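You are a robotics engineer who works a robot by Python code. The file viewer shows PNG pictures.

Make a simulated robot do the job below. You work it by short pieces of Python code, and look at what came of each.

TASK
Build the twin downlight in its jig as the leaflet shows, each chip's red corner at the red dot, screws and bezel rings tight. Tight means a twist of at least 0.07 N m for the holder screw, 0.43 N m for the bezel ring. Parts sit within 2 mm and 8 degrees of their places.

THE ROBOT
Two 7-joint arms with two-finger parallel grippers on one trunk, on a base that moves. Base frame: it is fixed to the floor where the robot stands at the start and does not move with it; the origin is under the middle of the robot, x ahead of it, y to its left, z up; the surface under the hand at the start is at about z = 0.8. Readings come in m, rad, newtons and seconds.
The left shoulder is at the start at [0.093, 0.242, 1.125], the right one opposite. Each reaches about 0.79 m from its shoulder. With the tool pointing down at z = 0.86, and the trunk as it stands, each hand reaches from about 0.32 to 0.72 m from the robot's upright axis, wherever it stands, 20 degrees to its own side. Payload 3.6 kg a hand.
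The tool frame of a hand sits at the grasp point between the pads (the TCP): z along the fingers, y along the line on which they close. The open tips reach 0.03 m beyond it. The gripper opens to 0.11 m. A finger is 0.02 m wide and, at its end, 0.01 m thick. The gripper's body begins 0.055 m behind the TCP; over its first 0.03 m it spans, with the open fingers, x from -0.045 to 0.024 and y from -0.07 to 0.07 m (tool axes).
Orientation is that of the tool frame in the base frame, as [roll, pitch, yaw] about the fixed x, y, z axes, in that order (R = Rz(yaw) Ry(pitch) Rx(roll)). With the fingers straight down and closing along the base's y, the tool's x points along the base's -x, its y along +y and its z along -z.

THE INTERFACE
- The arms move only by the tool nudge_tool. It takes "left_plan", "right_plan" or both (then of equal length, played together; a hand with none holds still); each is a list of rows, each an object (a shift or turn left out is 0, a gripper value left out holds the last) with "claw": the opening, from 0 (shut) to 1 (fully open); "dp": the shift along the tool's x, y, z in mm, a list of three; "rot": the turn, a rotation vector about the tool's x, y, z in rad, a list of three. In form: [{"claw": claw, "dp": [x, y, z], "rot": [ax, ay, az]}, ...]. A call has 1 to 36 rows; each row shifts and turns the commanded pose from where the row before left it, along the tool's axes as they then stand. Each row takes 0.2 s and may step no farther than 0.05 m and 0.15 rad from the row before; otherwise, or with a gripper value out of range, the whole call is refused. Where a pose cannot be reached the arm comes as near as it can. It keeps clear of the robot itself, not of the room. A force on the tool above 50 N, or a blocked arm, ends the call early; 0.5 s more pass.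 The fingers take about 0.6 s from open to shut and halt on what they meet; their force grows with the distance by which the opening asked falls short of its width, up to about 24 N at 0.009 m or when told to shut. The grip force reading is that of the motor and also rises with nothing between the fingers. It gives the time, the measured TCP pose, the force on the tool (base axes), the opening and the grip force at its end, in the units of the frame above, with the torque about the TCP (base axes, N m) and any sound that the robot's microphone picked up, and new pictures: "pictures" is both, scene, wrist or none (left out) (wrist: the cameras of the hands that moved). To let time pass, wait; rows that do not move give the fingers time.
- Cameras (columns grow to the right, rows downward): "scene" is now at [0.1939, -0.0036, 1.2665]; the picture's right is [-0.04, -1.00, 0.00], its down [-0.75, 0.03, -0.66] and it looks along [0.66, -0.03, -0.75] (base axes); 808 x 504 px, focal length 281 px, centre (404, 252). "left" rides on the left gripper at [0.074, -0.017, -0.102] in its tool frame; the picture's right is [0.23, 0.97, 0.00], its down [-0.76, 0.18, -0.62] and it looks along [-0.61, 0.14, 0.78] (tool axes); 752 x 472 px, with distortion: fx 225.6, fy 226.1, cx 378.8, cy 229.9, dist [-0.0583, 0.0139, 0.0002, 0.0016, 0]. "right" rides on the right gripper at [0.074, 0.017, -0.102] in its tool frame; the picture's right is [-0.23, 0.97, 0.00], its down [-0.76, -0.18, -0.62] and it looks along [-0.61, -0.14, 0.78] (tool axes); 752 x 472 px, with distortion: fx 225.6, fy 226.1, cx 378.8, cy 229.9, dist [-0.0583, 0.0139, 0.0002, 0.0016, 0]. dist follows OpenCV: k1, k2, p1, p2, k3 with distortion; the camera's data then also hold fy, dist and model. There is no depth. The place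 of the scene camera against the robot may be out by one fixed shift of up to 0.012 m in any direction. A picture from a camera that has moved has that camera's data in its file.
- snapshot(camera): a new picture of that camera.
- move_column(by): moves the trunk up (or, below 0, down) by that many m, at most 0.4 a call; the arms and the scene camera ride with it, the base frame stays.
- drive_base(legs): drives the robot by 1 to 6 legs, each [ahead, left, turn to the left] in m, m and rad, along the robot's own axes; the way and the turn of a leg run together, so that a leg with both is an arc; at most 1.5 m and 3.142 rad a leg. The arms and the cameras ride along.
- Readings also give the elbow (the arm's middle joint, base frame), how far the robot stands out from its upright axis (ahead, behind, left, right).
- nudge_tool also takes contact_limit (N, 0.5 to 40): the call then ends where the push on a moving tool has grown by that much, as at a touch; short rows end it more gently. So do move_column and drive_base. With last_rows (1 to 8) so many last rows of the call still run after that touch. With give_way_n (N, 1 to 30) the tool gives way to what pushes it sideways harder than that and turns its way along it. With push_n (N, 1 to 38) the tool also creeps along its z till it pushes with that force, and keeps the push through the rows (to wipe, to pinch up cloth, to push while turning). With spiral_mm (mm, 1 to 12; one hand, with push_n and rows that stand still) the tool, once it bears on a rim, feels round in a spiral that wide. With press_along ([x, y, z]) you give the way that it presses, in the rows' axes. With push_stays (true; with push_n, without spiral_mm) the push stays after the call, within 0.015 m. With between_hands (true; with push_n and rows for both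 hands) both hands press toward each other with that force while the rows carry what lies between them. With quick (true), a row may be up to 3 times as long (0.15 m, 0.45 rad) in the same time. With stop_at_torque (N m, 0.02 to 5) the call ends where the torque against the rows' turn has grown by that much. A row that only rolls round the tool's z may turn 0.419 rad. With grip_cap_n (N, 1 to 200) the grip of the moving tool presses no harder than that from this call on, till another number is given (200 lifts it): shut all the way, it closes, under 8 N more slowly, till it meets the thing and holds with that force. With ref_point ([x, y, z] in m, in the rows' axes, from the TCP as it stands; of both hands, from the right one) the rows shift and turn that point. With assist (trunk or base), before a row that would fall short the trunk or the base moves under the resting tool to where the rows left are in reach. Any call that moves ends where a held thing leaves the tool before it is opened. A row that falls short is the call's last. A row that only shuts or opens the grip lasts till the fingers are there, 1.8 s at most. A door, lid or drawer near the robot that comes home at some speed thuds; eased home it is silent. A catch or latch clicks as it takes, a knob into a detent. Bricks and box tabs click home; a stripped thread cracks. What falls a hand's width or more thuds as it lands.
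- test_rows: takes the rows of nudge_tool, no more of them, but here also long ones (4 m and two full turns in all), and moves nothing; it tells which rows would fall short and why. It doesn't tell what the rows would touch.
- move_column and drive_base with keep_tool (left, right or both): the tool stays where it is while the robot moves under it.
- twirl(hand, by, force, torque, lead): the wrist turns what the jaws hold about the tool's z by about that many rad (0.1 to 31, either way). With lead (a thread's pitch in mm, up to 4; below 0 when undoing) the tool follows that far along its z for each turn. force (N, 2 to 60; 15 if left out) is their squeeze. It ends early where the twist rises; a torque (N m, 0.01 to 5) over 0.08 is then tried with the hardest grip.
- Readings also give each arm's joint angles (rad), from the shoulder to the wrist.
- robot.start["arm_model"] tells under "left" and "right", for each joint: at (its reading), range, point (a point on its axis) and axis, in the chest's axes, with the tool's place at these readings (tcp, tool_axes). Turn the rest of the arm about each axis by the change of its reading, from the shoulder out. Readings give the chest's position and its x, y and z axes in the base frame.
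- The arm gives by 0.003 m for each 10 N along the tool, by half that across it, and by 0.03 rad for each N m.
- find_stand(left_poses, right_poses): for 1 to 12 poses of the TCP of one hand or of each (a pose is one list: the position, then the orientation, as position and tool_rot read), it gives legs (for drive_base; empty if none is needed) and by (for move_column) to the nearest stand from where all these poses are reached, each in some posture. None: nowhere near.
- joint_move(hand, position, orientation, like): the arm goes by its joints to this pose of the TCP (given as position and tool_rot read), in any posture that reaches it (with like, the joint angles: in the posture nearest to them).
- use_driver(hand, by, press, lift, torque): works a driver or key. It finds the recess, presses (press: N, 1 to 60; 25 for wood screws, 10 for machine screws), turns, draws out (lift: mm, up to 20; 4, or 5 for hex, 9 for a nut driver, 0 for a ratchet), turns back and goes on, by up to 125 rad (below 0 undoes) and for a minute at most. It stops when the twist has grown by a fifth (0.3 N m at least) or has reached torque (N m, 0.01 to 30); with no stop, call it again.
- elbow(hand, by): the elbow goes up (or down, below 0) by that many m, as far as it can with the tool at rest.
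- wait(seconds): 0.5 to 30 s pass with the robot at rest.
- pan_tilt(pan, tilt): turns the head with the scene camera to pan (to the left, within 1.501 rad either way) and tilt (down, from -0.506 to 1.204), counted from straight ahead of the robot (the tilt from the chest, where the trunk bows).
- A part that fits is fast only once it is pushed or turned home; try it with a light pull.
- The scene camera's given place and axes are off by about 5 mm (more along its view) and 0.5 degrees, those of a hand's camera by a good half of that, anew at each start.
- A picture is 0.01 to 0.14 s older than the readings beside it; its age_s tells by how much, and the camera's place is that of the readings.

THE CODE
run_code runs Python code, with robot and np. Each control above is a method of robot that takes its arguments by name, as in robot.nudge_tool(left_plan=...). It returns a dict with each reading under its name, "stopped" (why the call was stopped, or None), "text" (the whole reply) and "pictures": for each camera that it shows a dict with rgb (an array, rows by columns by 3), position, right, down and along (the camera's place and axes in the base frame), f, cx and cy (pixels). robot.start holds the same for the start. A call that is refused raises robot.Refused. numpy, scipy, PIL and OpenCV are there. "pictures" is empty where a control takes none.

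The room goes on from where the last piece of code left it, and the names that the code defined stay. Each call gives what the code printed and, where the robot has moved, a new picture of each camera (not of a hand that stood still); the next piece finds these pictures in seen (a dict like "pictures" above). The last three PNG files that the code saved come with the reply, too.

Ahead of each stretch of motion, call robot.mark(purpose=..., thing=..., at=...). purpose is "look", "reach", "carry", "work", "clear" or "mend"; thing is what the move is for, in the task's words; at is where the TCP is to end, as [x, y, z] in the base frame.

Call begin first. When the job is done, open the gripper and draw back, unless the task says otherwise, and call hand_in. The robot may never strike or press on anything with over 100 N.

Request:
begin()

```text
The code runs in /workdir/runs/start0.
time: 0.0
left_position: [0.4438, 0.2079, 1.133]
left_tool_rot: [3.141, 0.001, 3.14]
left_contact_force: [-0.7, 0.7, -0.2]
left_wrist_torque: [-0.04, 0.0, -0.01]
left_gripper_width: 0.1103
left_grip_force: 0.1
left_joint angles: [2.389, 0.801, -1.695, 1.869, 2.834, -2.178, 1.85]
left_elbow: [0.2885, 0.4471, 1.2558]
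right_position: [0.4364, -0.0837, 1.166]
right_tool_rot: [3.14, -0.002, -3.141]
right_contact_force: [0.0, -0.4, 0.4]
right_wrist_torque: [0.03, 0.0, 0.0]
right_gripper_width: 0.1102
right_grip_force: 0.1
right_joint angles: [2.443, 0.442, -1.662, 1.695, -1.658, 2.087, -2.587]
right_elbow: [0.3252, -0.3498, 1.3047]
trunk travel left (down, up): [-0.242, 0.521]
robot x, y, heading: [-0.0009, 0.0013, -0.002]
stands out: [0.499, 0.277, 0.513, 0.411]
chest position: [0.0732, -0.0002, 1.1295]
chest axes: [[0.9788, 0.0, -0.205], [0.0, 1.0, -0.0001], [0.205, 0.0001, 0.9788]]
head pan, tilt: [-0.042, 0.85]
at 0 s; pictures: scene, right, left
```

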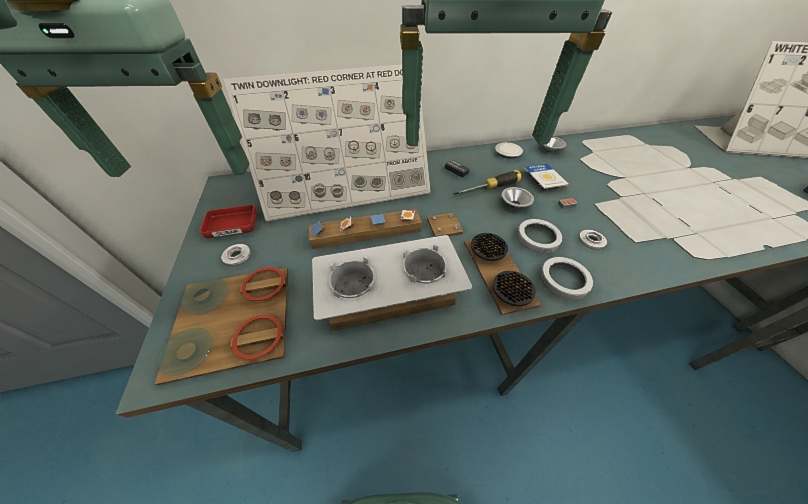

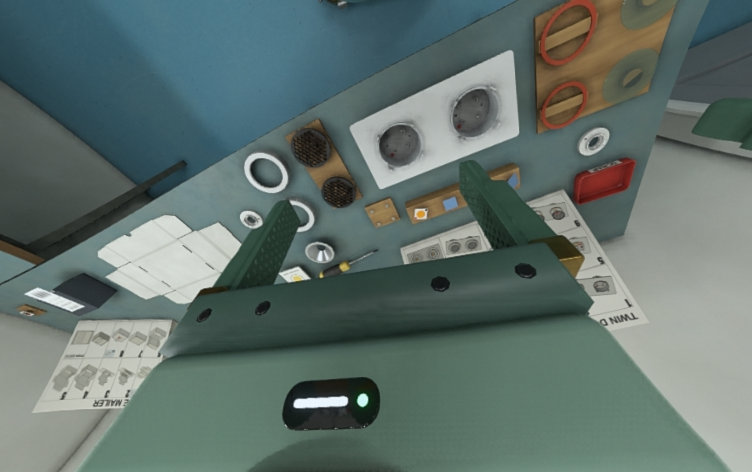

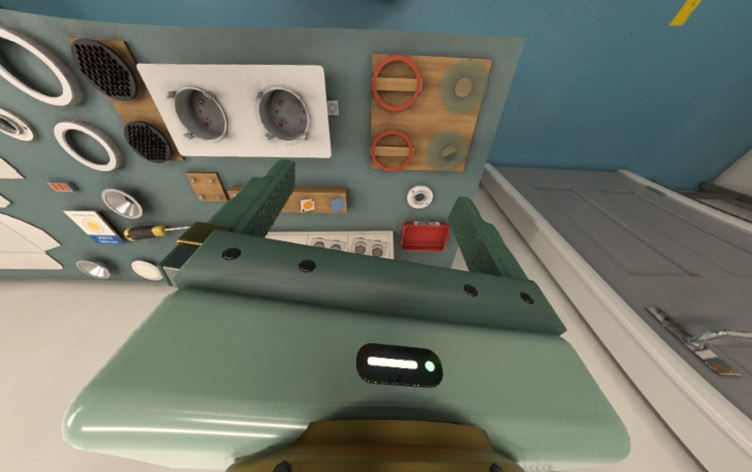

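```python
from PIL import Image
import cv2, json
print(robot.start.keys())
P=robot.start['pictures']
for k,v in P.items():
    print(k,{a:(b if a!='rgb' else b.shape) for a,b in v.items()})
def crop(p,x0,y0,x1,y1,s,name):
    im=Image.fromarray(p['rgb'] if isinstance(p,dict) else p).crop((x0,y0,x1,y1)).resize((int((x1-x0)*s),int((y1-y0)*s)),Image.LANCZOS); im.save(name); return im
crop(P['scene'],220,55,440,225,6,'a.png')
crop(P['scene'],140,180,480,400,4,'b.png')
crop(P['scene'],420,120,640,320,5,'c.png')
print(robot.start['arm_model'])
```

```text
dict_keys(['stopped', 'text', 'time', 'left_position', 'left_tool_rot', 'left_contact_force', 'left_wrist_torque', 'left_gripper_width', 'left_grip_force', 'left_joint angles', 'left_elbow', 'right_position', 'right_tool_rot', 'right_contact_force', 'right_wrist_torque', 'right_gripper_width', 'right_grip_force', 'right_joint angles', 'right_elbow', 'trunk travel left (down, up)', 'robot x, y, heading', 'stands out', 'chest position', 'chest axes', 'head pan, tilt', 'pictures', 'arm_model'])
scene {'position': array([ 0.1939, -0.0036,  1.2665]), 'right': array([-4.180e-02, -9.991e-01,  1.000e-04]), 'down': array([-0.7513,  0.0313, -0.6592]), 'along': array([ 0.6586, -0.0276, -0.752 ]), 'f': 281.0, 'cx': 404.0, 'cy': 252.0, 'age_s': 0.135, 'rgb': (504, 808, 3)}
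right {'position': array([ 0.3628, -0.0663,  1.2676]), 'right': array([ 0.226 ,  0.9741, -0.0016]), 'down': array([ 0.7628, -0.176 ,  0.6223]), 'along': array([ 0.6059, -0.1418, -0.7828]), 'f': 225.6, 'cx': 378.8, 'cy': 229.9, 'fy': 226.1, 'dist': array([-0.0583,  0.0139,  0.0002,  0.0016,  0.    ]), 'model': 'radial', 'age_s': 0.108, 'rgb': (472, 752, 3)}
left {'position': array([0.3683, 0.1909, 1.2361]), 'right': array([-2.284e-01,  9.736e-01, -3.000e-04]), 'down': array([0.7602, 0.1785, 0.6247]), 'along': array([ 0.6083,  0.1426, -0.7808]), 'f': 225.6, 'cx': 378.8, 'cy': 229.9, 'fy': 226.1, 'dist': array([-0.0583,  0.0139,  0.0002,  0.0016,  0.    ]), 'model': 'radial', 'age_s': 0.124, 'rgb': (472, 752, 3)}
{'left': {'at': [2.38883, 0.80128, -1.69402, 1.86837, 2.83494, -2.178, 1.85022], 'range': [[-1.15192, 2.96706], [-0.40143, 2.56563], [-2.56563, 2.56563], [0.03491, 2.51327], [-2.86234, 2.86234], [-2.86234, 2.86234], [-3.00197, 3.00197]], 'point': [[0.0193, 0.1736, 0.0002], [0.0193, 0.2416, 0.0002], [0.0638, 0.3089, 0.0477], [0.1844, 0.4456, 0.1714], [0.2406, 0.3794, 0.2141], [0.3213, 0.2089, 0.2666], [0.3326, 0.2089, 0.2128]], 'axis': [[0.0, -1.0, -0.0001], [-0.7302, -0.0001, 0.6832], [-0.4754, -0.7182, -0.5081], [0.6643, 0.0856, -0.7425], [-0.412, 0.8708, -0.2682], [-0.9175, 0.2383, 0.3184], [-0.2055, 0.0002, 0.9787]], 'slides': [False, False, False, False, False, False, False], 'tcp': [0.3603, 0.2089, 0.0806], 'tool_axes': [[-0.9787, -0.0007, -0.2055], [-0.0006, 1.0, -0.0003], [0.2055, -0.0002, -0.9787]]}, 'right': {'at': [2.44364, 0.44087, -1.66173, 1.69541, -1.65789, 2.08794, -2.58693], 'range': [[-1.15192, 2.96706], [-0.40143, 2.56563], [-2.56563, 2.56563], [0.03491, 2.51327], [-2.86234, 2.86234], [-2.86234, 2.86234], [-3.00197, 3.00197]], 'point': [[0.0193, -0.1738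, 0.0002], [0.0193, -0.2418, 0.0001], [0.0737, -0.2817, 0.065], [0.2105, -0.3487, 0.2242], [0.2532, -0.2705, 0.2618], [0.3056, -0.0851, 0.2969], [0.3169, -0.0851, 0.243]], 'axis': [[0.0, -1.0, -0.0001], [0.7666, 0.0001, -0.6421], [0.5807, -0.4268, 0.6932], [-0.7385, 0.0821, 0.6692], [0.2677, 0.9467, 0.1792], [-0.3443, 0.7361, -0.5828], [0.2046, 0.0002, -0.9789]], 'slides': [False, False, False, False, False, False, False], 'tcp': [0.3445, -0.0851, 0.1109], 'tool_axes': [[-0.9789, -0.0003, -0.2046], [-0.0003, 1.0, 0.0001], [0.2046, 0.0002, -0.9789]]}}
at 0 s; pictures: a.png, b.png, c.png
```

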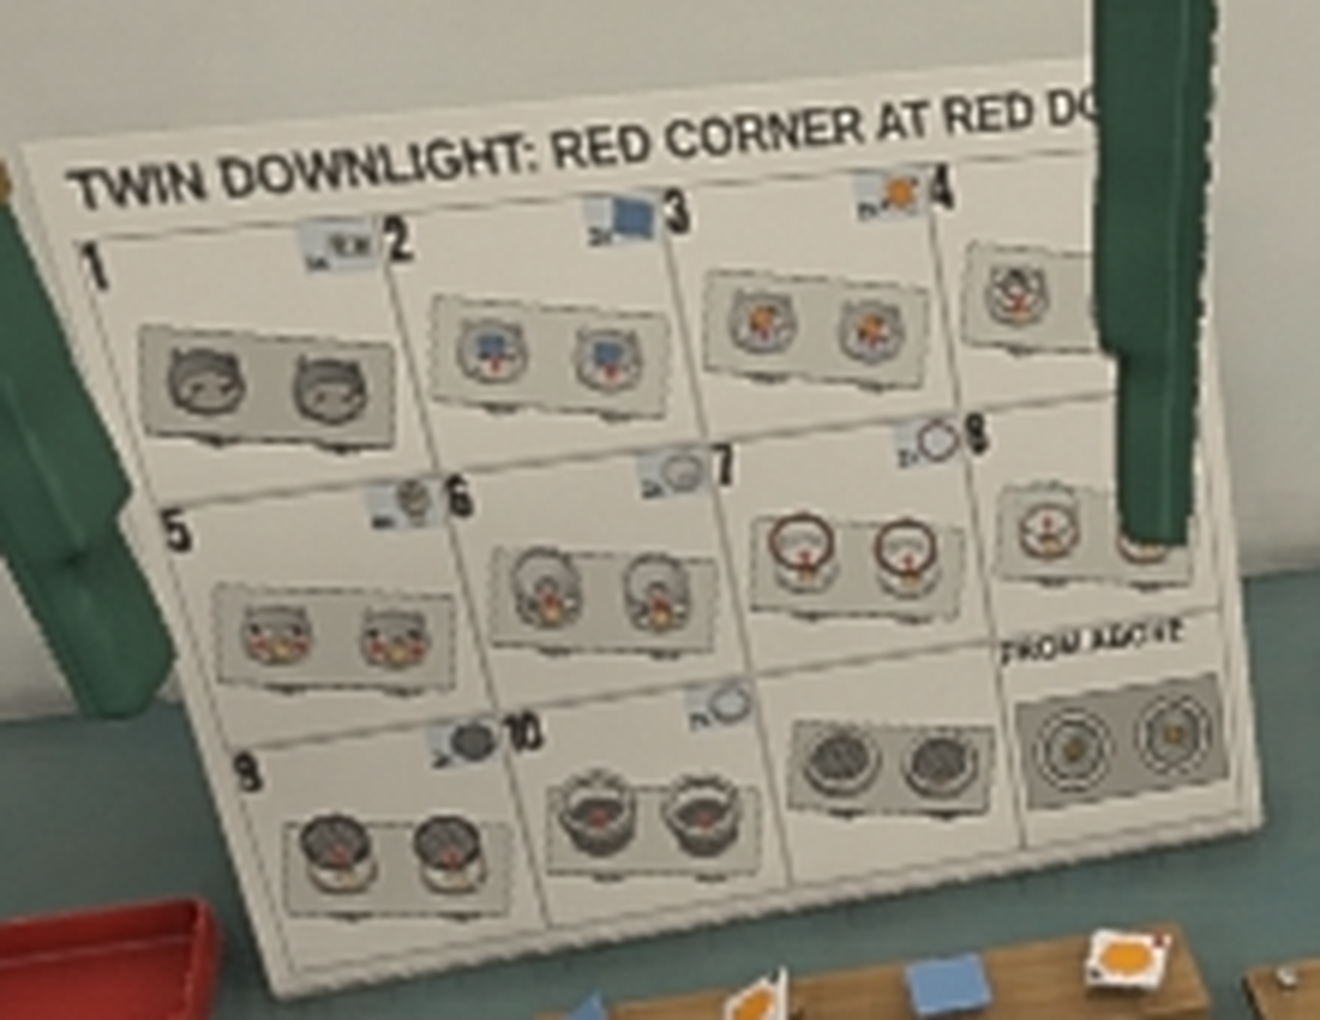

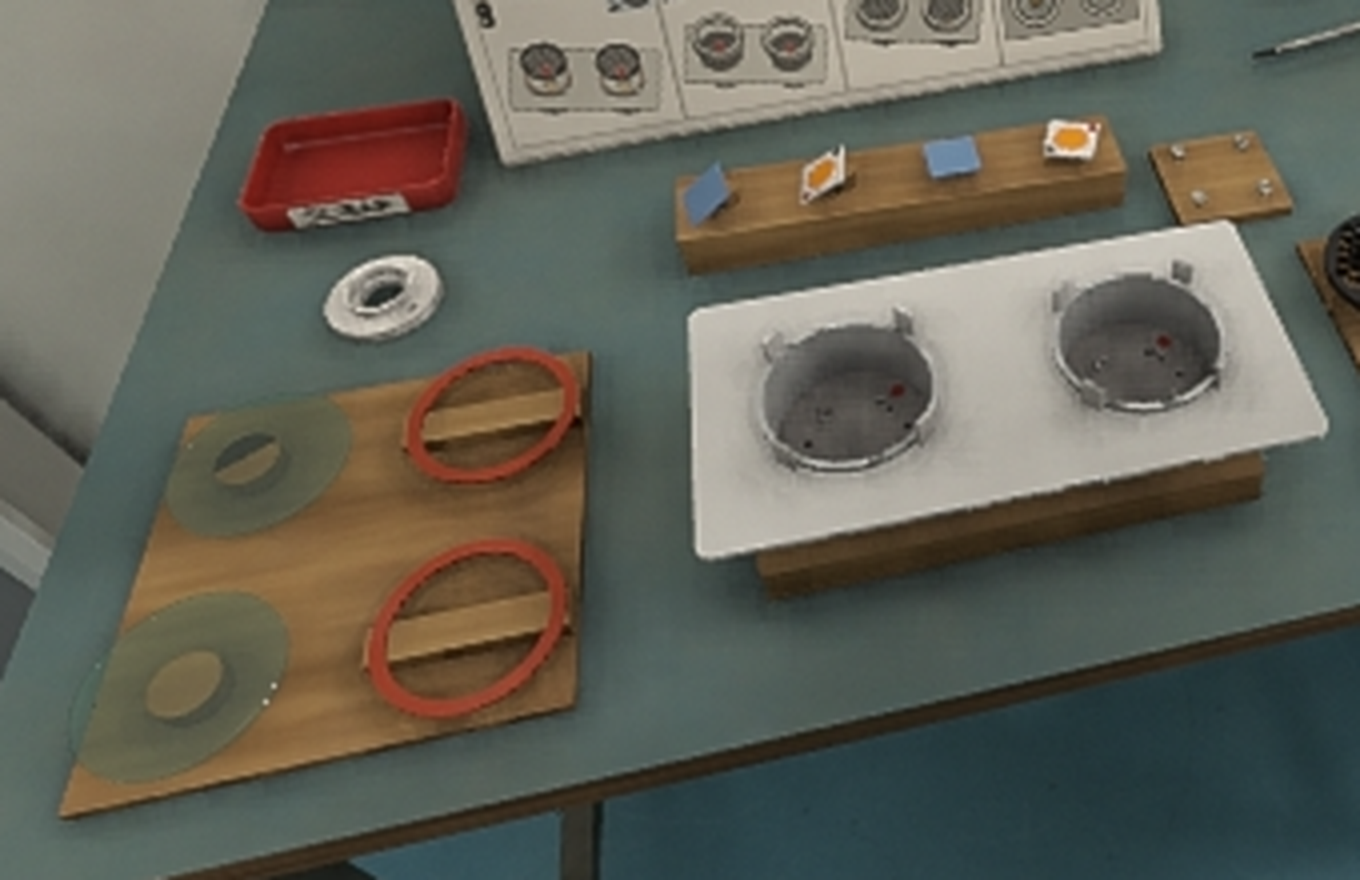

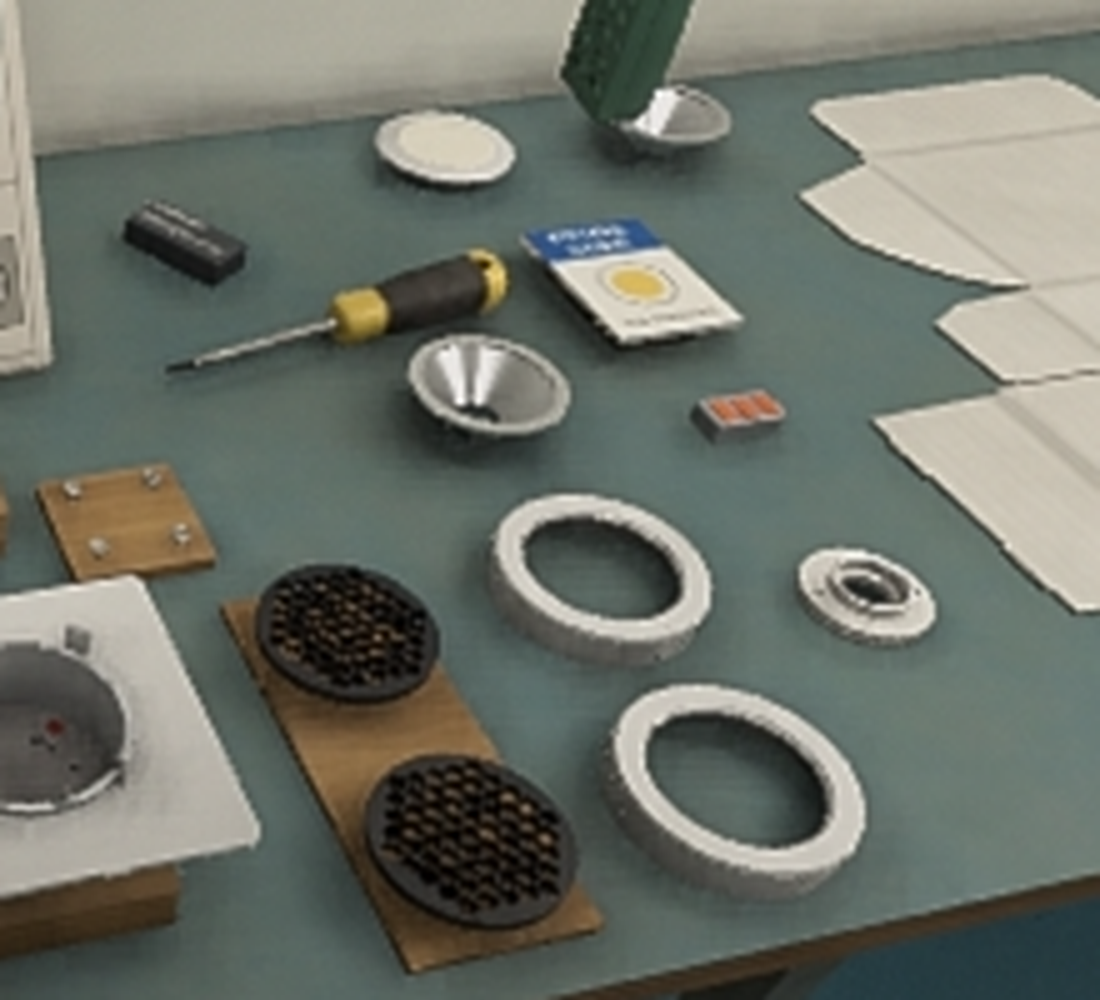

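```python
crop(P['left'],130,30,530,300,3.5,'a.png')
crop(P['right'],220,30,660,300,3.2,'b.png')
crop(P['left'],0,10,250,300,4,'c.png')
```

```text
at 0 s; pictures: a.png, b.png, c.png
```

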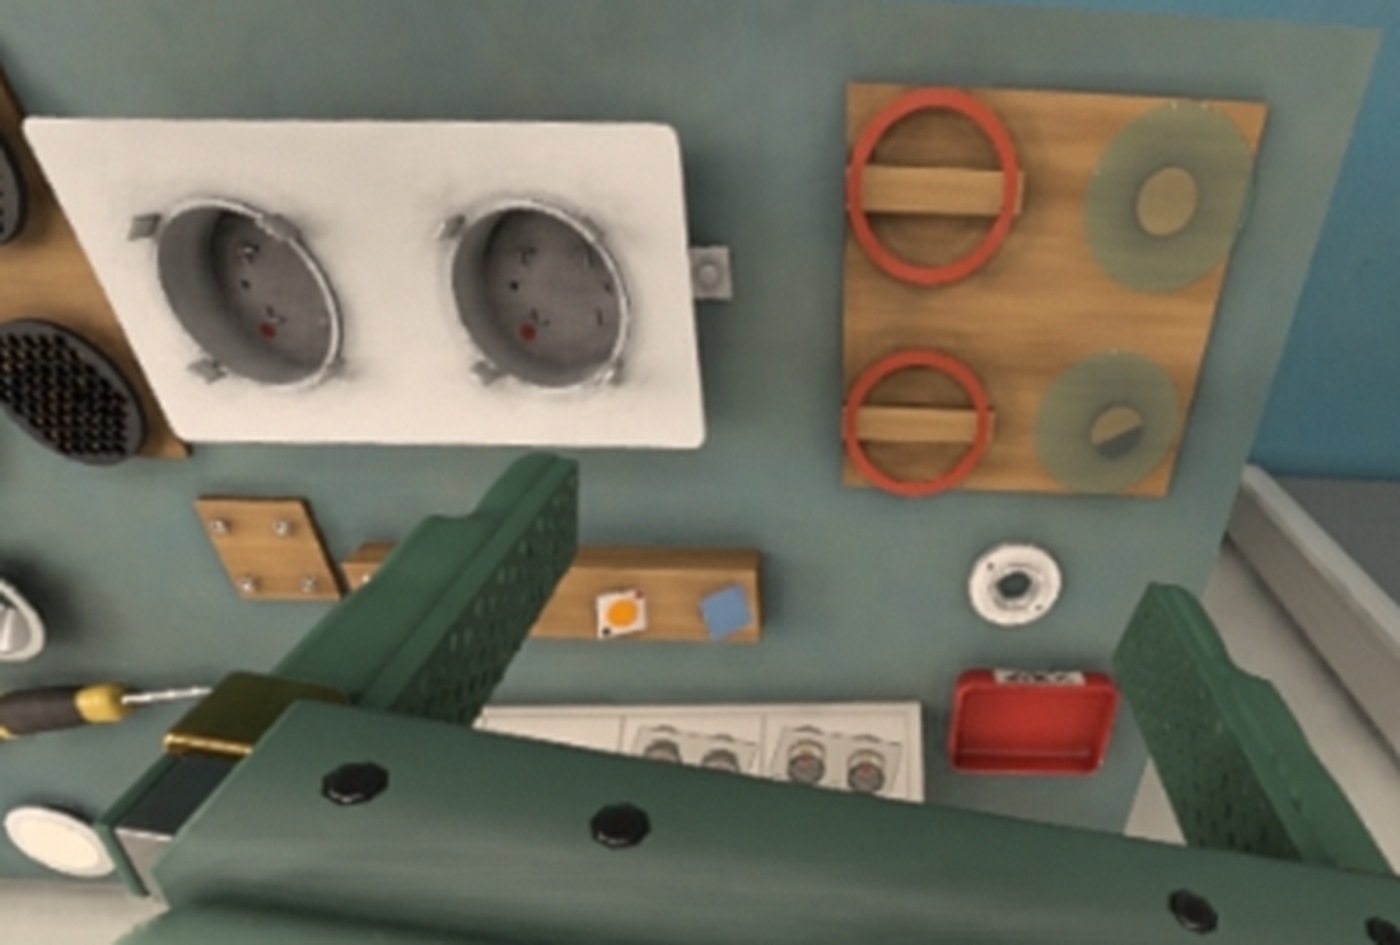

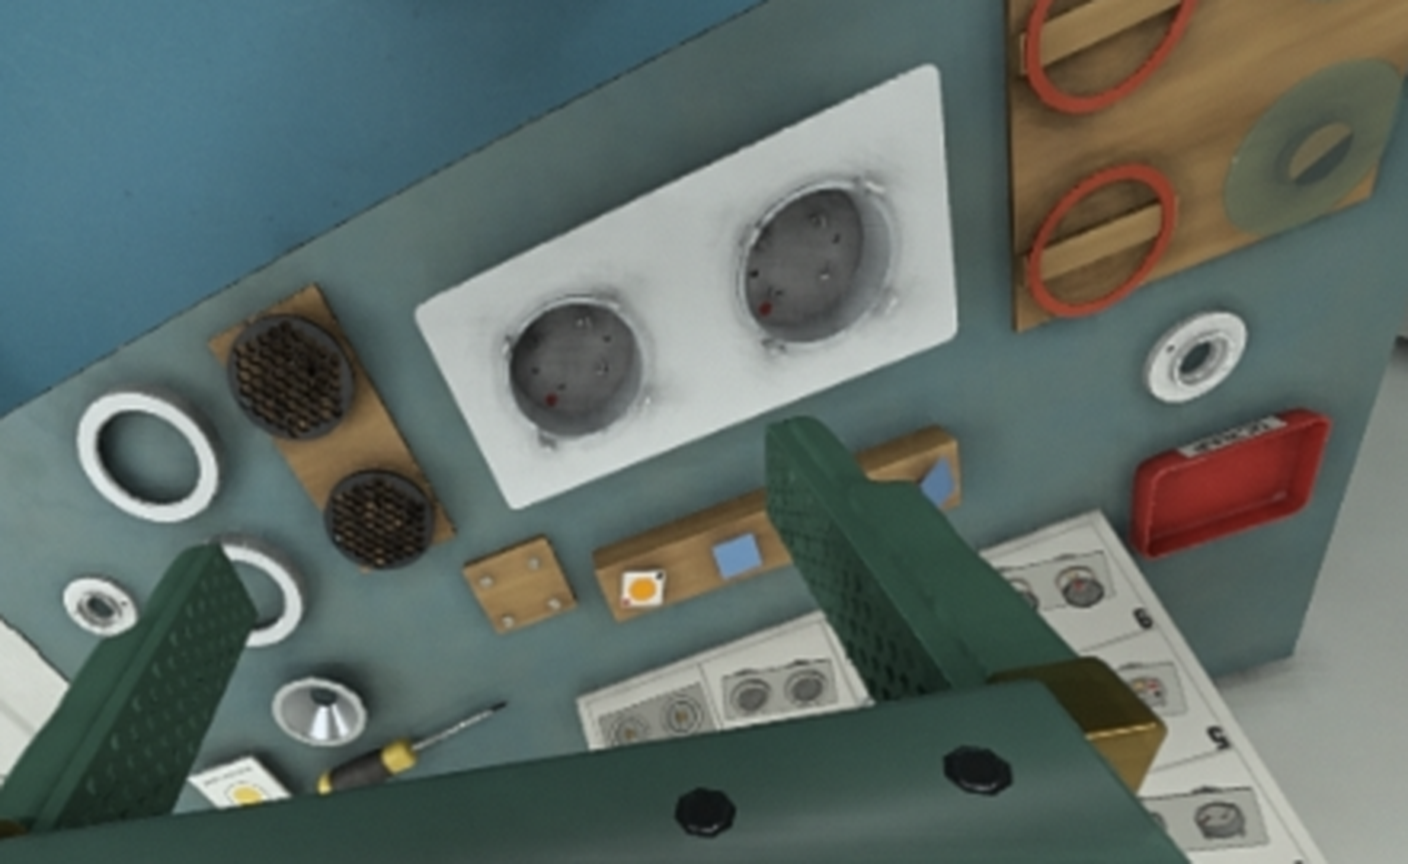

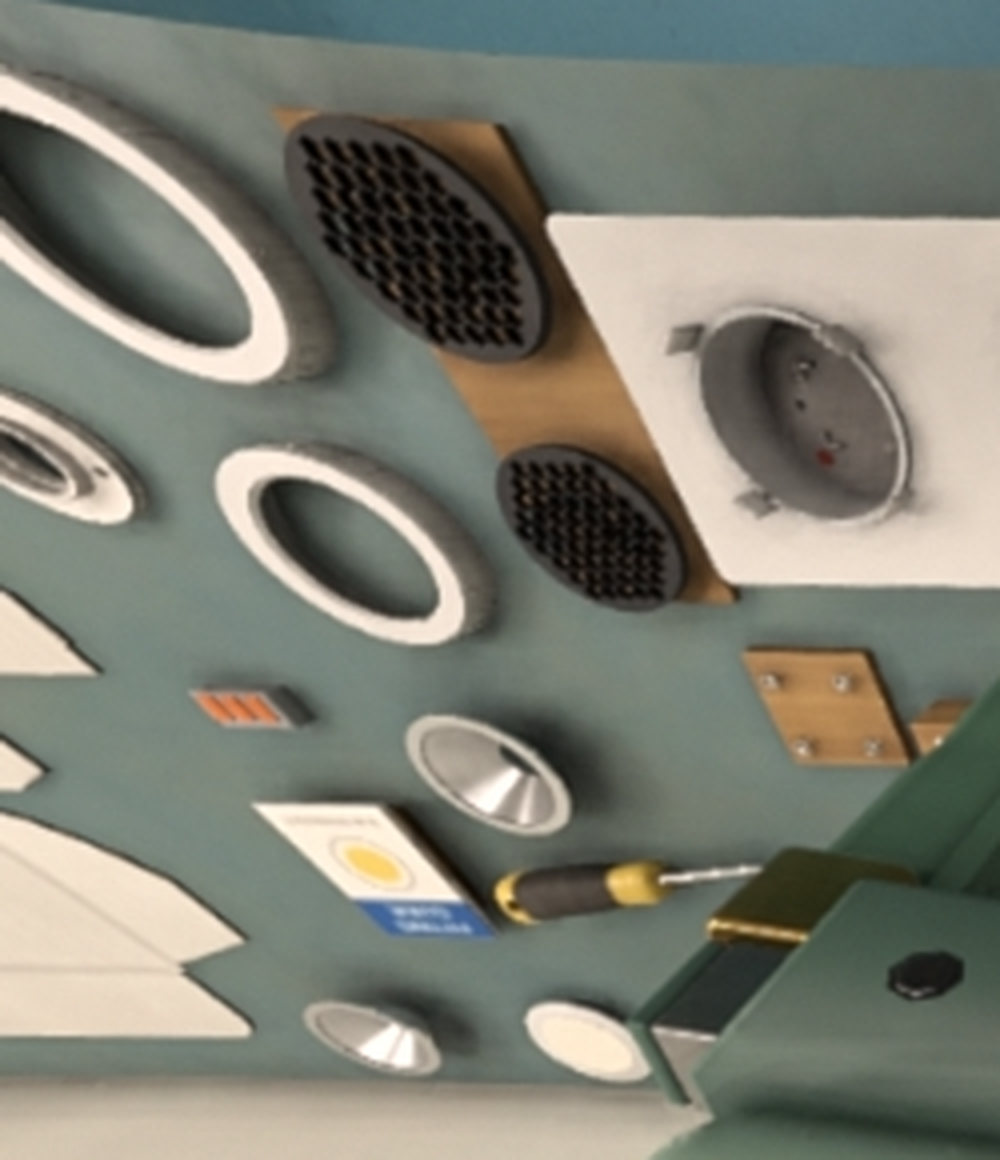

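```python
from scipy.spatial.transform import Rotation as Rot
from scipy.optimize import least_squares
np.set_printoptions(precision=4,suppress=True,linewidth=160)
def camR(p): return np.array([p['right'],p['down'],p['along']],float)  # rows
def ray(p,u,v):
    fy=p.get('fy',p['f'])
    if 'dist' in p:
        K=np.array([[p['f'],0,p['cx']],[0,fy,p['cy']],[0,0,1]])
        x,y=cv2.undistortPointsIter(np.array([[[u,v]]],float),K,np.array(p['dist'],float),None,None,(cv2.TERM_CRITERIA_COUNT|cv2.TERM_CRITERIA_EPS,100,1e-10))[0,0]
    else:
        x=(u-p['cx'])/p['f'];y=(v-p['cy'])/fy
    d=camR(p).T@np.array([x,y,1.]);return d/np.linalg.norm(d)
def proj(p,X):
    X=np.atleast_2d(np.array(X,float))
    c=(X-p['position'])@camR(p).T
    x=c[:,0]/c[:,2];y=c[:,1]/c[:,2]
    if 'dist' in p:
        k1,k2,p1,p2,k3=p['dist'];r2=x*x+y*y
        f=1+k1*r2+k2*r2**2+k3*r2**3
        x,y=x*f+2*p1*x*y+p2*(r2+2*x*x),y*f+p1*(r2+2*y*y)+2*p2*x*y
    return np.stack([p['cx']+p['f']*x,p['cy']+p.get('fy',p['f'])*y],1)
def onz(p,u,v,z):
    d=ray(p,u,v);t=(z-p['position'][2])/d[2];return p['position']+t*d
def tri(obs):
    A=np.zeros((3,3));b=np.zeros(3)
    for p,u,v in obs:
        d=ray(p,u,v);M=np.eye(3)-np.outer(d,d);A+=M;b+=M@p['position']
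    X=np.linalg.solve(A,b)
    return X,[np.round(proj(p,X)[0]-[u,v],1) for p,u,v in obs]
S,L,Rr=P['scene'],P['left'],P['right']
def sb(x,y): return (S,140+x/4-.5,180+y/4-.5)
def sc(x,y): return (S,420+x/5-.5,120+y/5-.5)
def la(x,y): return (L,130+x/3.5-.5,30+y/3.5-.5)
def lc(x,y): return (L,x/4-.5,10+y/4-.5)
def rb(x,y): return (Rr,220+x/3.2-.5,30+y/3.2-.5)
F={'reddotL':[sb(897,391),la(527,332),rb(766,309)],
'reddotR':[sb(1163,342),la(267,330),rb(552,400)],
'plate FL':[sb(688,312),la(705,447),rb(958,335)],
'plate NL':[sb(697,559),la(678,124),rb(937,63)],
'plate NR':[sb(1331,432),la(22,118),rb(413,310)],
'plate FR':[sb(1234,220),la(180,441),rb(514,511)],
'chipL':[sb(823,174),la(622,612)],
'chipR':[sb(1071,139),rb(643,589)],
'padL':[sb(707,194),la(726,611)],
'padR':[sb(951,157),rb(737,555)],
'holderL':[sb(383,294),la(1015,584),rb(1197,355)],
'holderR':[sc(868,590),rb(100,606)],
'scr1':[sb(1177,151),la(310,584),rb(553,604)],
'scr2':[sb(1242,142),la(247,584),rb(508,621)],
'scr3':[sb(1199,198),la(283,527),rb(534,564)],
'scr4':[sb(1264,187),la(219,526),rb(487,582)],
'drvtip':[sc(166,370),rb(506,705)],
'board NL':[sb(60,818),la(1267,102)],
'board NR':[sb(576,706),la(848,84)],
'board FR':[sb(590,352),la(842,486),rb(1017,330)],
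'glassN':[sb(184,684),la(1167,201)],
'glassF':[sb(247,460),la(1117,431),rb(1320,153)],
'refl1':[sc(489,385),rb(320,711),lc(489,774)],
'refl2':[sc(672,117),lc(373,1037)],
'bezN':[sc(738,778),rb(147,457)],
'bezF':[sc(602,567),lc(342,545)],
'louvN':[sc(470,838),rb(290,377),lc(412,238)],
'louvF':[sc(348,630),rb(380,519),lc(590,527)],
}
for k,o in F.items(): print(k,*tri(o))
```

```text
reddotL [0.4941 0.053  0.8504] [array([2.1, 2.6]), array([-1.3,  0.9]), array([3.5, 0.9])]
reddotR [ 0.5194 -0.0712  0.8483] [array([2.3, 2.4]), array([-1.5,  0.8]), array([3.4, 0.9])]
plate FL [0.519  0.1442 0.8804] [array([1.9, 2.9]), array([-1.2,  1. ]), array([3.7, 0.9])]
plate NL [0.3968 0.1201 0.8808] [array([1.9, 3.4]), array([-2. ,  1.3]), array([4.5, 0.9])]
plate NR [ 0.447  -0.131   0.8759] [array([2.4, 2.9]), array([-3. ,  0.6]), array([4. , 1.2])]
plate FR [ 0.5715 -0.1077  0.8758] [array([1.4, 2.3]), array([-1.7,  0.8]), array([2.5, 1. ])]
chipL [0.637  0.1044 0.856 ] [array([-0.7,  1.3]), array([-1.1,  1.2])]
chipR [ 0.6592 -0.0356  0.857 ] [array([2.5, 0.9]), array([2.6, 0.5])]
padL [0.6211 0.1627 0.8588] [array([-0.9,  1.3]), array([-1.2,  1.2])]
padR [0.6464 0.0294 0.857 ] [array([2.6, 1.2]), array([2.9, 0.7])]
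holderL [0.5858 0.3268 0.823 ] [array([1.6, 3. ]), array([-1.4,  1. ]), array([4. , 0.9])]
holderR [ 0.5915 -0.4257  0.8414] [array([ 2.8, -0.5]), array([ 2.3, -0.6])]
scr1 [ 0.6877 -0.1005  0.8161] [array([2.4, 2.2]), array([-1.2,  1. ]), array([3.1, 0.6])]
scr2 [ 0.6941 -0.139   0.818 ] [array([1.9, 1.6]), array([-0.9,  0.6]), array([2.5, 0.6])]
scr3 [ 0.6484 -0.1081  0.8165] [array([2.2, 1.9]), array([-1. ,  0.7]), array([2.8, 0.6])]
scr4 [ 0.6547 -0.1458  0.8184] [array([2. , 1.7]), array([-1. ,  0.6]), array([2.6, 0.6])]
drvtip [ 0.777  -0.1598  0.8211] [array([2.5, 0.5]), array([2.4, 0.2])]
board NL [0.3334 0.3507 0.8356] [array([ 0.5, -0.3]), array([ 0.5, -0.2])]
board NR [0.3698 0.1796 0.8254] [array([-0.4,  0.4]), array([-0.4,  0.4])]
board FR [0.5496 0.2139 0.8167] [array([1.8, 2.4]), array([-0.9,  0.3]), array([3.3, 1.2])]
glassN [0.3771 0.3221 0.8454] [array([-0.1,  0. ]), array([-0. ,  0.1])]
glassF [0.4809 0.3452 0.833 ] [array([2.3, 2.6]), array([-1.1,  0.7]), array([5.2, 0.2])]
refl1 [ 0.7404 -0.3117  0.8322] [array([1.9, 1.4]), array([2.5, 0.6]), array([-1.4,  0.2])]
refl2 [ 1.014  -0.5097  0.8289] [array([ 0.1, -0.2]), array([ 0.2, -0.2])]
bezN [ 0.4944 -0.3273  0.8441] [array([ 3.4, -0.3]), array([ 2.9, -0.4])]
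bezF [ 0.6147 -0.3167  0.8326] [array([-0.4,  0.8]), array([-0.9,  0.7])]
louvN [ 0.4752 -0.2225  0.8317] [array([2.7, 2. ]), array([3.7, 0.9]), array([-2.6, -0. ])]
louvF [ 0.5819 -0.2029  0.8286] [array([2. , 2.2]), array([3., 1.]), array([-2. ,  0.4])]
at 0 s; pictures: none, as the robot has not moved
```

```python
import copy
def perturb(p,d):
    q=dict(p);Rc=Rot.from_rotvec(d[3:6]).as_matrix()
    q['position']=p['position']+d[:3]
    for k in('right','down','along'): q[k]=Rc@p[k]
    return q
use=[k for k in F if k not in('holderR','bezN','bezF','louvN','louvF','refl1','refl2')]
def res(x):
    cams={id(S):perturb(S,x[0:6]),id(L):perturb(L,x[6:12]),id(Rr):perturb(Rr,x[12:18])}
    r=[]
    for i,k in enumerate(use):
        for p,u,v in F[k]: r+=list((proj(cams[id(p)],x[18+3*i:21+3*i])[0]-[u,v])/0.5)
    r+=list(x[0:3]/0.007)+list(x[3:6]/0.006)+list(x[6:9]/0.002)+list(x[9:12]/0.004)+list(x[12:15]/0.002)+list(x[15:18]/0.004)
    return np.array(r)
x0=np.r_[np.zeros(18),np.concatenate([tri(F[k])[0] for k in use])]
sol=least_squares(res,x0,x_scale=0.01)
print(sol.x[:18].reshape(3,6),np.sqrt(np.mean(sol.fun**2)))
cams={id(S):perturb(S,sol.x[0:6]),id(L):perturb(L,sol.x[6:12]),id(Rr):perturb(Rr,sol.x[12:18])}
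X0={}
for k,o in F.items():
    X0[k],e=tri([(cams[id(p)],u,v) for p,u,v in o]);print(k,X0[k],e)
S1=cams[id(S)]
for n,(u,v) in dict(edgeL=(117,412),edgeM=(400,347),edgeR=(807,257),back=(600,133),leafBL=(266,221),leafBR=(431,193),drvback=(522,175),drvneck=(487,183)).items(): print(n,onz(S1,u,v,0.812 if 'drv' not in n else 0.826))
for n,(u,v) in dict(legL=(298,450),legR=(502,394),legR2=(693,368)).items(): print(n,onz(S1,u,v,0.0))
def pose(x,y,z,yaw=0): return [x,y,z,np.pi,0,np.pi+yaw]
print(robot.find_stand(left_poses=[pose(.62,.16,.89),pose(.485,.068,.88),pose(.586,.327,.86),pose(.377,.322,.86)],right_poses=[pose(.646,.03,.89),pose(.69,-.1,.85),pose(.59,-.426,.86),pose(.485,.068,.88),pose(.74,-.31,.86)]))
print(robot.find_stand(right_poses=[pose(1.014,-.51,.86)]))
```

```text
[[-0.0097 -0.0033 -0.0039 -0.0074  0.     -0.0006]
 [ 0.0003 -0.0004  0.0012  0.0004  0.0018 -0.0009]
 [ 0.0005  0.0006 -0.0008  0.0018 -0.0016  0.0011]] 0.43614881178638343
reddotL [0.4951 0.0512 0.8403] [array([ 0.1, -0.2]), array([ 0.2, -0. ]), array([-0. , -0.1])]
reddotR [ 0.5208 -0.0755  0.8386] [array([ 0.2, -0.1]), array([ 0.1, -0.1]), array([ 0.1, -0.1])]
plate FL [0.5208 0.1444 0.8704] [array([ 0. , -0.1]), array([ 0.1, -0. ]), array([-0.1, -0.1])]
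plate NL [0.3958 0.1198 0.8703] [array([-0.2,  0.2]), array([-0.2,  0.5]), array([-0. , -0.4])]
plate NR [ 0.447  -0.1367  0.8663] [array([0. , 0.2]), array([-0.3, -0.1]), array([0.2, 0.2])]
plate FR [ 0.5738 -0.1125  0.8671] [array([-0.7, -0. ]), array([-0.1, -0.1]), array([-0.5,  0.1])]
chipL [0.6488 0.1009 0.8349] [array([-0.1,  0.2]), array([-0.1,  0.2])]
chipR [ 0.6722 -0.0381  0.8364] [array([-0.1, -0. ]), array([-0., -0.])]
padL [0.6336 0.1622 0.8359] [array([-0.2,  0.3]), array([-0.2,  0.2])]
padR [0.6575 0.0296 0.8377] [array([0.1, 0.1]), array([0.1, 0. ])]
holderL [0.5909 0.3328 0.8086] [array([-0.5,  0.4]), array([-0.4,  0.1]), array([0.1, 0.3])]
holderR [ 0.6108 -0.4581  0.808 ] [array([-0.,  0.]), array([0., 0.])]
scr1 [ 0.6922 -0.1052  0.8064] [array([0.5, 0.3]), array([-0.1,  0.3]), array([ 0.5, -0.1])]
scr2 [ 0.6987 -0.1444  0.8084] [array([ 0. , -0.2]), array([ 0.2, -0.1]), array([-0.1, -0.1])]
scr3 [ 0.6523 -0.113   0.8066] [array([ 0.3, -0.1]), array([0.1, 0. ]), array([ 0.2, -0.1])]
scr4 [ 0.6587 -0.1515  0.8085] [array([ 0.1, -0.2]), array([ 0.2, -0.1]), array([-0. , -0.1])]
drvtip [ 0.8009 -0.1695  0.7943] [array([0.1, 0.1]), array([0.2, 0. ])]
board NL [0.3307 0.362  0.8073] [array([ 0.2, -0.1]), array([ 0.2, -0.1])]
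board NR [0.3684 0.1795 0.8018] [array([ 0.2, -0.2]), array([ 0.2, -0.2])]
board FR [0.5527 0.216  0.804 ] [array([-0.2, -0.2]), array([ 0.2, -0.6]), array([-0.2,  0.5])]
glassN [0.3772 0.332  0.8173] [array([ 0.1, -0.1]), array([ 0.1, -0. ])]
glassF [0.4836 0.353  0.8169] [array([-0.1, -0. ]), array([-0. ,  0.1]), array([-0.1, -0. ])]
refl1 [ 0.747  -0.3214  0.8219] [array([-0.1,  0. ]), array([-0. ,  0.2]), array([ 0. , -0.2])]
refl2 [ 1.0379 -0.5378  0.8118] [array([ 0.2, -0.5]), array([ 0.5, -0.4])]
bezN [ 0.5042 -0.3494  0.8144] [array([0.3, 0. ]), array([ 0.3, -0. ])]
bezF [ 0.6226 -0.3368  0.8154] [array([ 0., -0.]), array([ 0., -0.])]
louvN [ 0.4761 -0.2307  0.8205] [array([ 0.3, -0.1]), array([0.3, 0.1]), array([ 0.1, -0.3])]
louvF [ 0.585  -0.2102  0.8181] [array([-0.2,  0.3]), array([0.1, 0.3]), array([-0.3, -0.1])]
edgeL [0.2931 0.391  0.812 ]
edgeM [ 0.3715 -0.0117  0.812 ]
edgeR [ 0.534  -0.8844  0.812 ]
back [ 1.0975 -0.7222  0.812 ]
leafBL [0.6874 0.2928 0.812 ]
leafBR [ 0.7817 -0.1064  0.812 ]
drvback [ 0.8351 -0.3609  0.826 ]
drvneck [ 0.8013 -0.256   0.826 ]
legL [0.3346 0.3682 0.    ]
legR [ 0.4923 -0.4366  0.    ]
legR2 [ 0.5629 -1.3113  0.    ]
{'stopped': None, 'text': 'legs: [[0.15, -0.075, 0.0], [0.0, 0.0, 0.262]]\nby: 0.0', 'legs': [[0.15, -0.075, 0.0], [0.0, 0.0, 0.262]], 'by': 0.0, 'pictures': {}}
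{'stopped': None, 'text': 'legs: [[0.375, -0.75, 0.0], [0.0, 0.0, 1.047]]\nby: 0.0', 'legs': [[0.375, -0.75, 0.0], [0.0, 0.0, 1.047]], 'by': 0.0, 'pictures': {}}
at 0 s; pictures: scene
```

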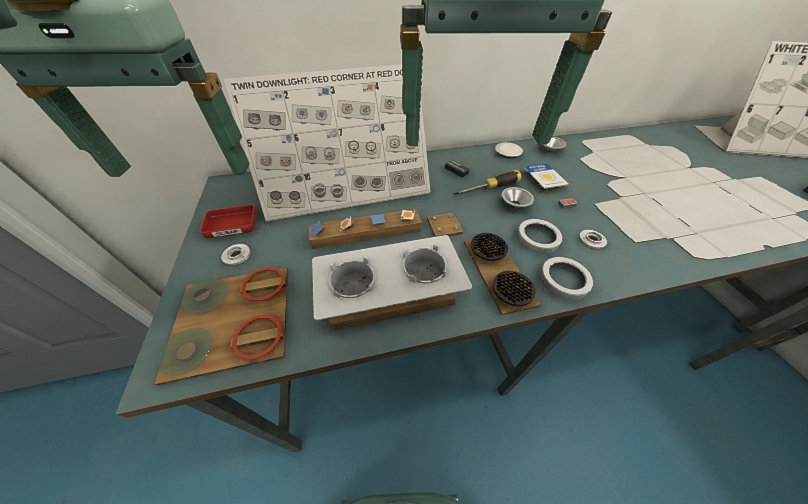

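```python
HIST=[]  # all pictures with tags
def keep(pics,tag,r=None):
    for k,p in pics.items():
        q=dict(p);q['cam']=k;q['tag']=tag
        if r is not None and k!='scene':
            q['tcp']=np.array(r[k+'_position']);q['rpy']=np.array(r[k+'_tool_rot']);q['w']=r[k+'_gripper_width']
        HIST.append(q);PIC[(tag,k)]=q
PIC={}
keep(P,'start',robot.start)
robot.mark(purpose='reach',thing='thermal pad',at=[0.634,0.162,0.865])
r=robot.drive_base(legs=[[0.095,-0.06,0.2]])
print(r['text'])
LAST=r
keep(r['pictures'],'A',r)
for c in('left','right'):
    s=robot.snapshot(camera=c);keep(s['pictures'],'A',r)
print(s['text'],s.keys())
crop(PIC['A','scene'],230,30,530,260,4.5,'a.png')
```

```text
time: 2.2
left_position: [0.4941, 0.2443, 1.1332]
left_tool_rot: [-3.141, 0.001, -2.938]
left_contact_force: [0.6, 0.7, 0.4]
left_wrist_torque: [-0.01, -0.01, 0.02]
left_gripper_width: 0.1103
left_grip_force: 0.1
left_joint angles: [2.389, 0.801, -1.695, 1.869, 2.834, -2.178, 1.85]
left_elbow: [0.2965, 0.4436, 1.2609]
right_position: [0.545, -0.0456, 1.165]
right_tool_rot: [-3.141, -0.002, -2.939]
right_contact_force: [0.8, -0.8, 0.6]
right_wrist_torque: [-0.03, 0.01, 0.0]
right_gripper_width: 0.1102
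right_grip_force: 0.1
right_joint angles: [2.443, 0.442, -1.662, 1.695, -1.658, 2.089, -2.588]
right_elbow: [0.4943, -0.3273, 1.3092]
trunk travel left (down, up): [-0.242, 0.521]
robot x, y, heading: [0.1024, -0.0501, 0.209]
stands out: [0.499, 0.324, 0.513, 0.411]
chest position: [0.1752, -0.036, 1.1289]
chest axes: [[0.9584, 0.1982, -0.2052], [-0.2025, 0.9793, 0.0001], [0.201, 0.0415, 0.9787]]
head pan, tilt: [-0.042, 0.85]
taken dict_keys(['stopped', 'text', 'taken', 'pictures'])
at 2 s; pictures: scene, right, left, a.png
```

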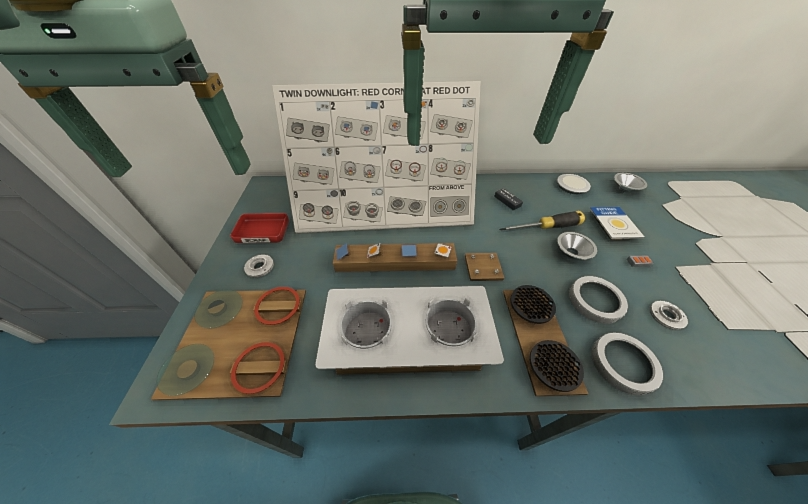

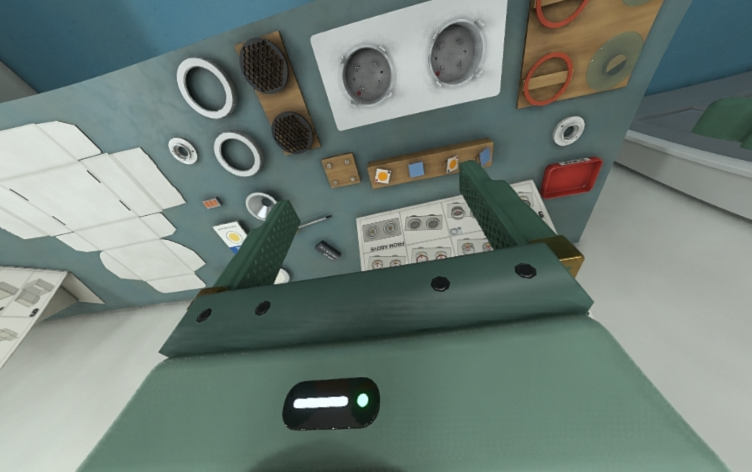

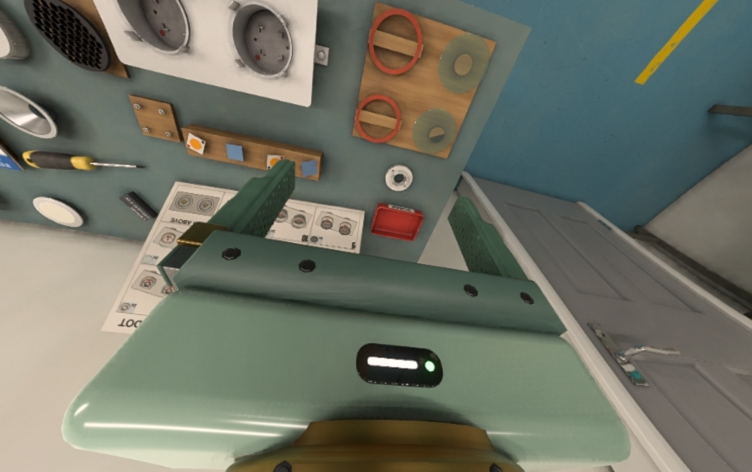

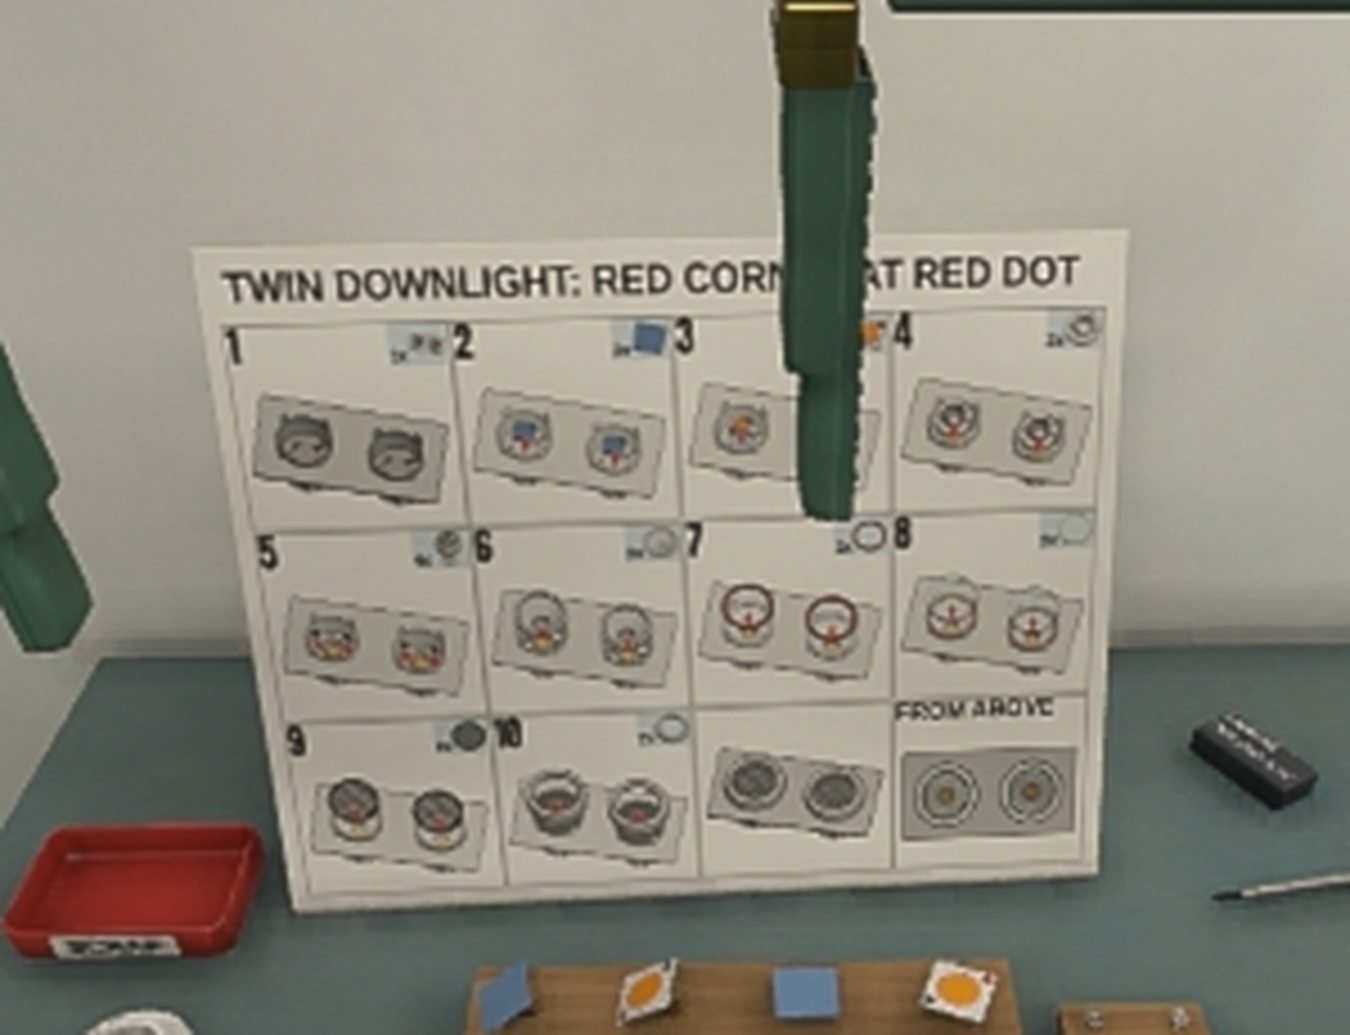

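```python
def cropc(p,x0,y0,x1,y1,s,name=None,gain=1.0,off=0):
    a=(p['rgb'] if isinstance(p,dict) else p)
    # pixel-centre convention: out(X,Y) <-> in(x0+X/s, y0+Y/s)
    M=np.array([[1/s,0,x0],[0,1/s,y0]],float)
    o=cv2.warpAffine(a,M,(int((x1-x0)*s),int((y1-y0)*s)),flags=cv2.INTER_CUBIC|cv2.WARP_INVERSE_MAP)
    o=np.clip((o.astype(float)-off)*gain,0,255).astype(np.uint8)
    if name: Image.fromarray(o).save(name)
    return o
cropc(PIC['A','scene'],310,230,515,380,7,'a.png',1.2)
cropc(PIC['A','right'],305,0,515,200,6,'b.png',1.2)
cropc(PIC['A','left'],100,0,340,190,6,'c.png',1.2)
for c in('left','right'):
    p=PIC['A',c];Rt=Rot.from_euler('xyz',p['rpy']).as_matrix();print(c,Rt.T@(p['position']-p['tcp']),(camR(p)@Rt))
    p=PIC['start',c];Rt=Rot.from_euler('xyz',p['rpy']).as_matrix();print(c,Rt.T@(p['position']-p['tcp']),(camR(p)@Rt))
```

```text
left [ 0.0748 -0.0177 -0.1027] [[ 0.2293  0.9734 -0.0019]
 [-0.7627  0.1785 -0.6216]
 [-0.6047  0.144   0.7833]]
left [ 0.0754 -0.0171 -0.1032] [[ 0.23    0.9732  0.0006]
 [-0.7605  0.1801 -0.6238]
 [-0.6073  0.1431  0.7815]]
right [ 0.0718  0.0181 -0.103 ] [[-0.2261  0.9741  0.0016]
 [-0.7625 -0.1761 -0.6225]
 [-0.6062 -0.1419  0.7826]]
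right [ 0.0738  0.0176 -0.1014] [[-0.2266  0.974   0.0027]
 [-0.7614 -0.1755 -0.6241]
 [-0.6074 -0.1434  0.7814]]
at 2 s; pictures: a.png, b.png, c.png
```

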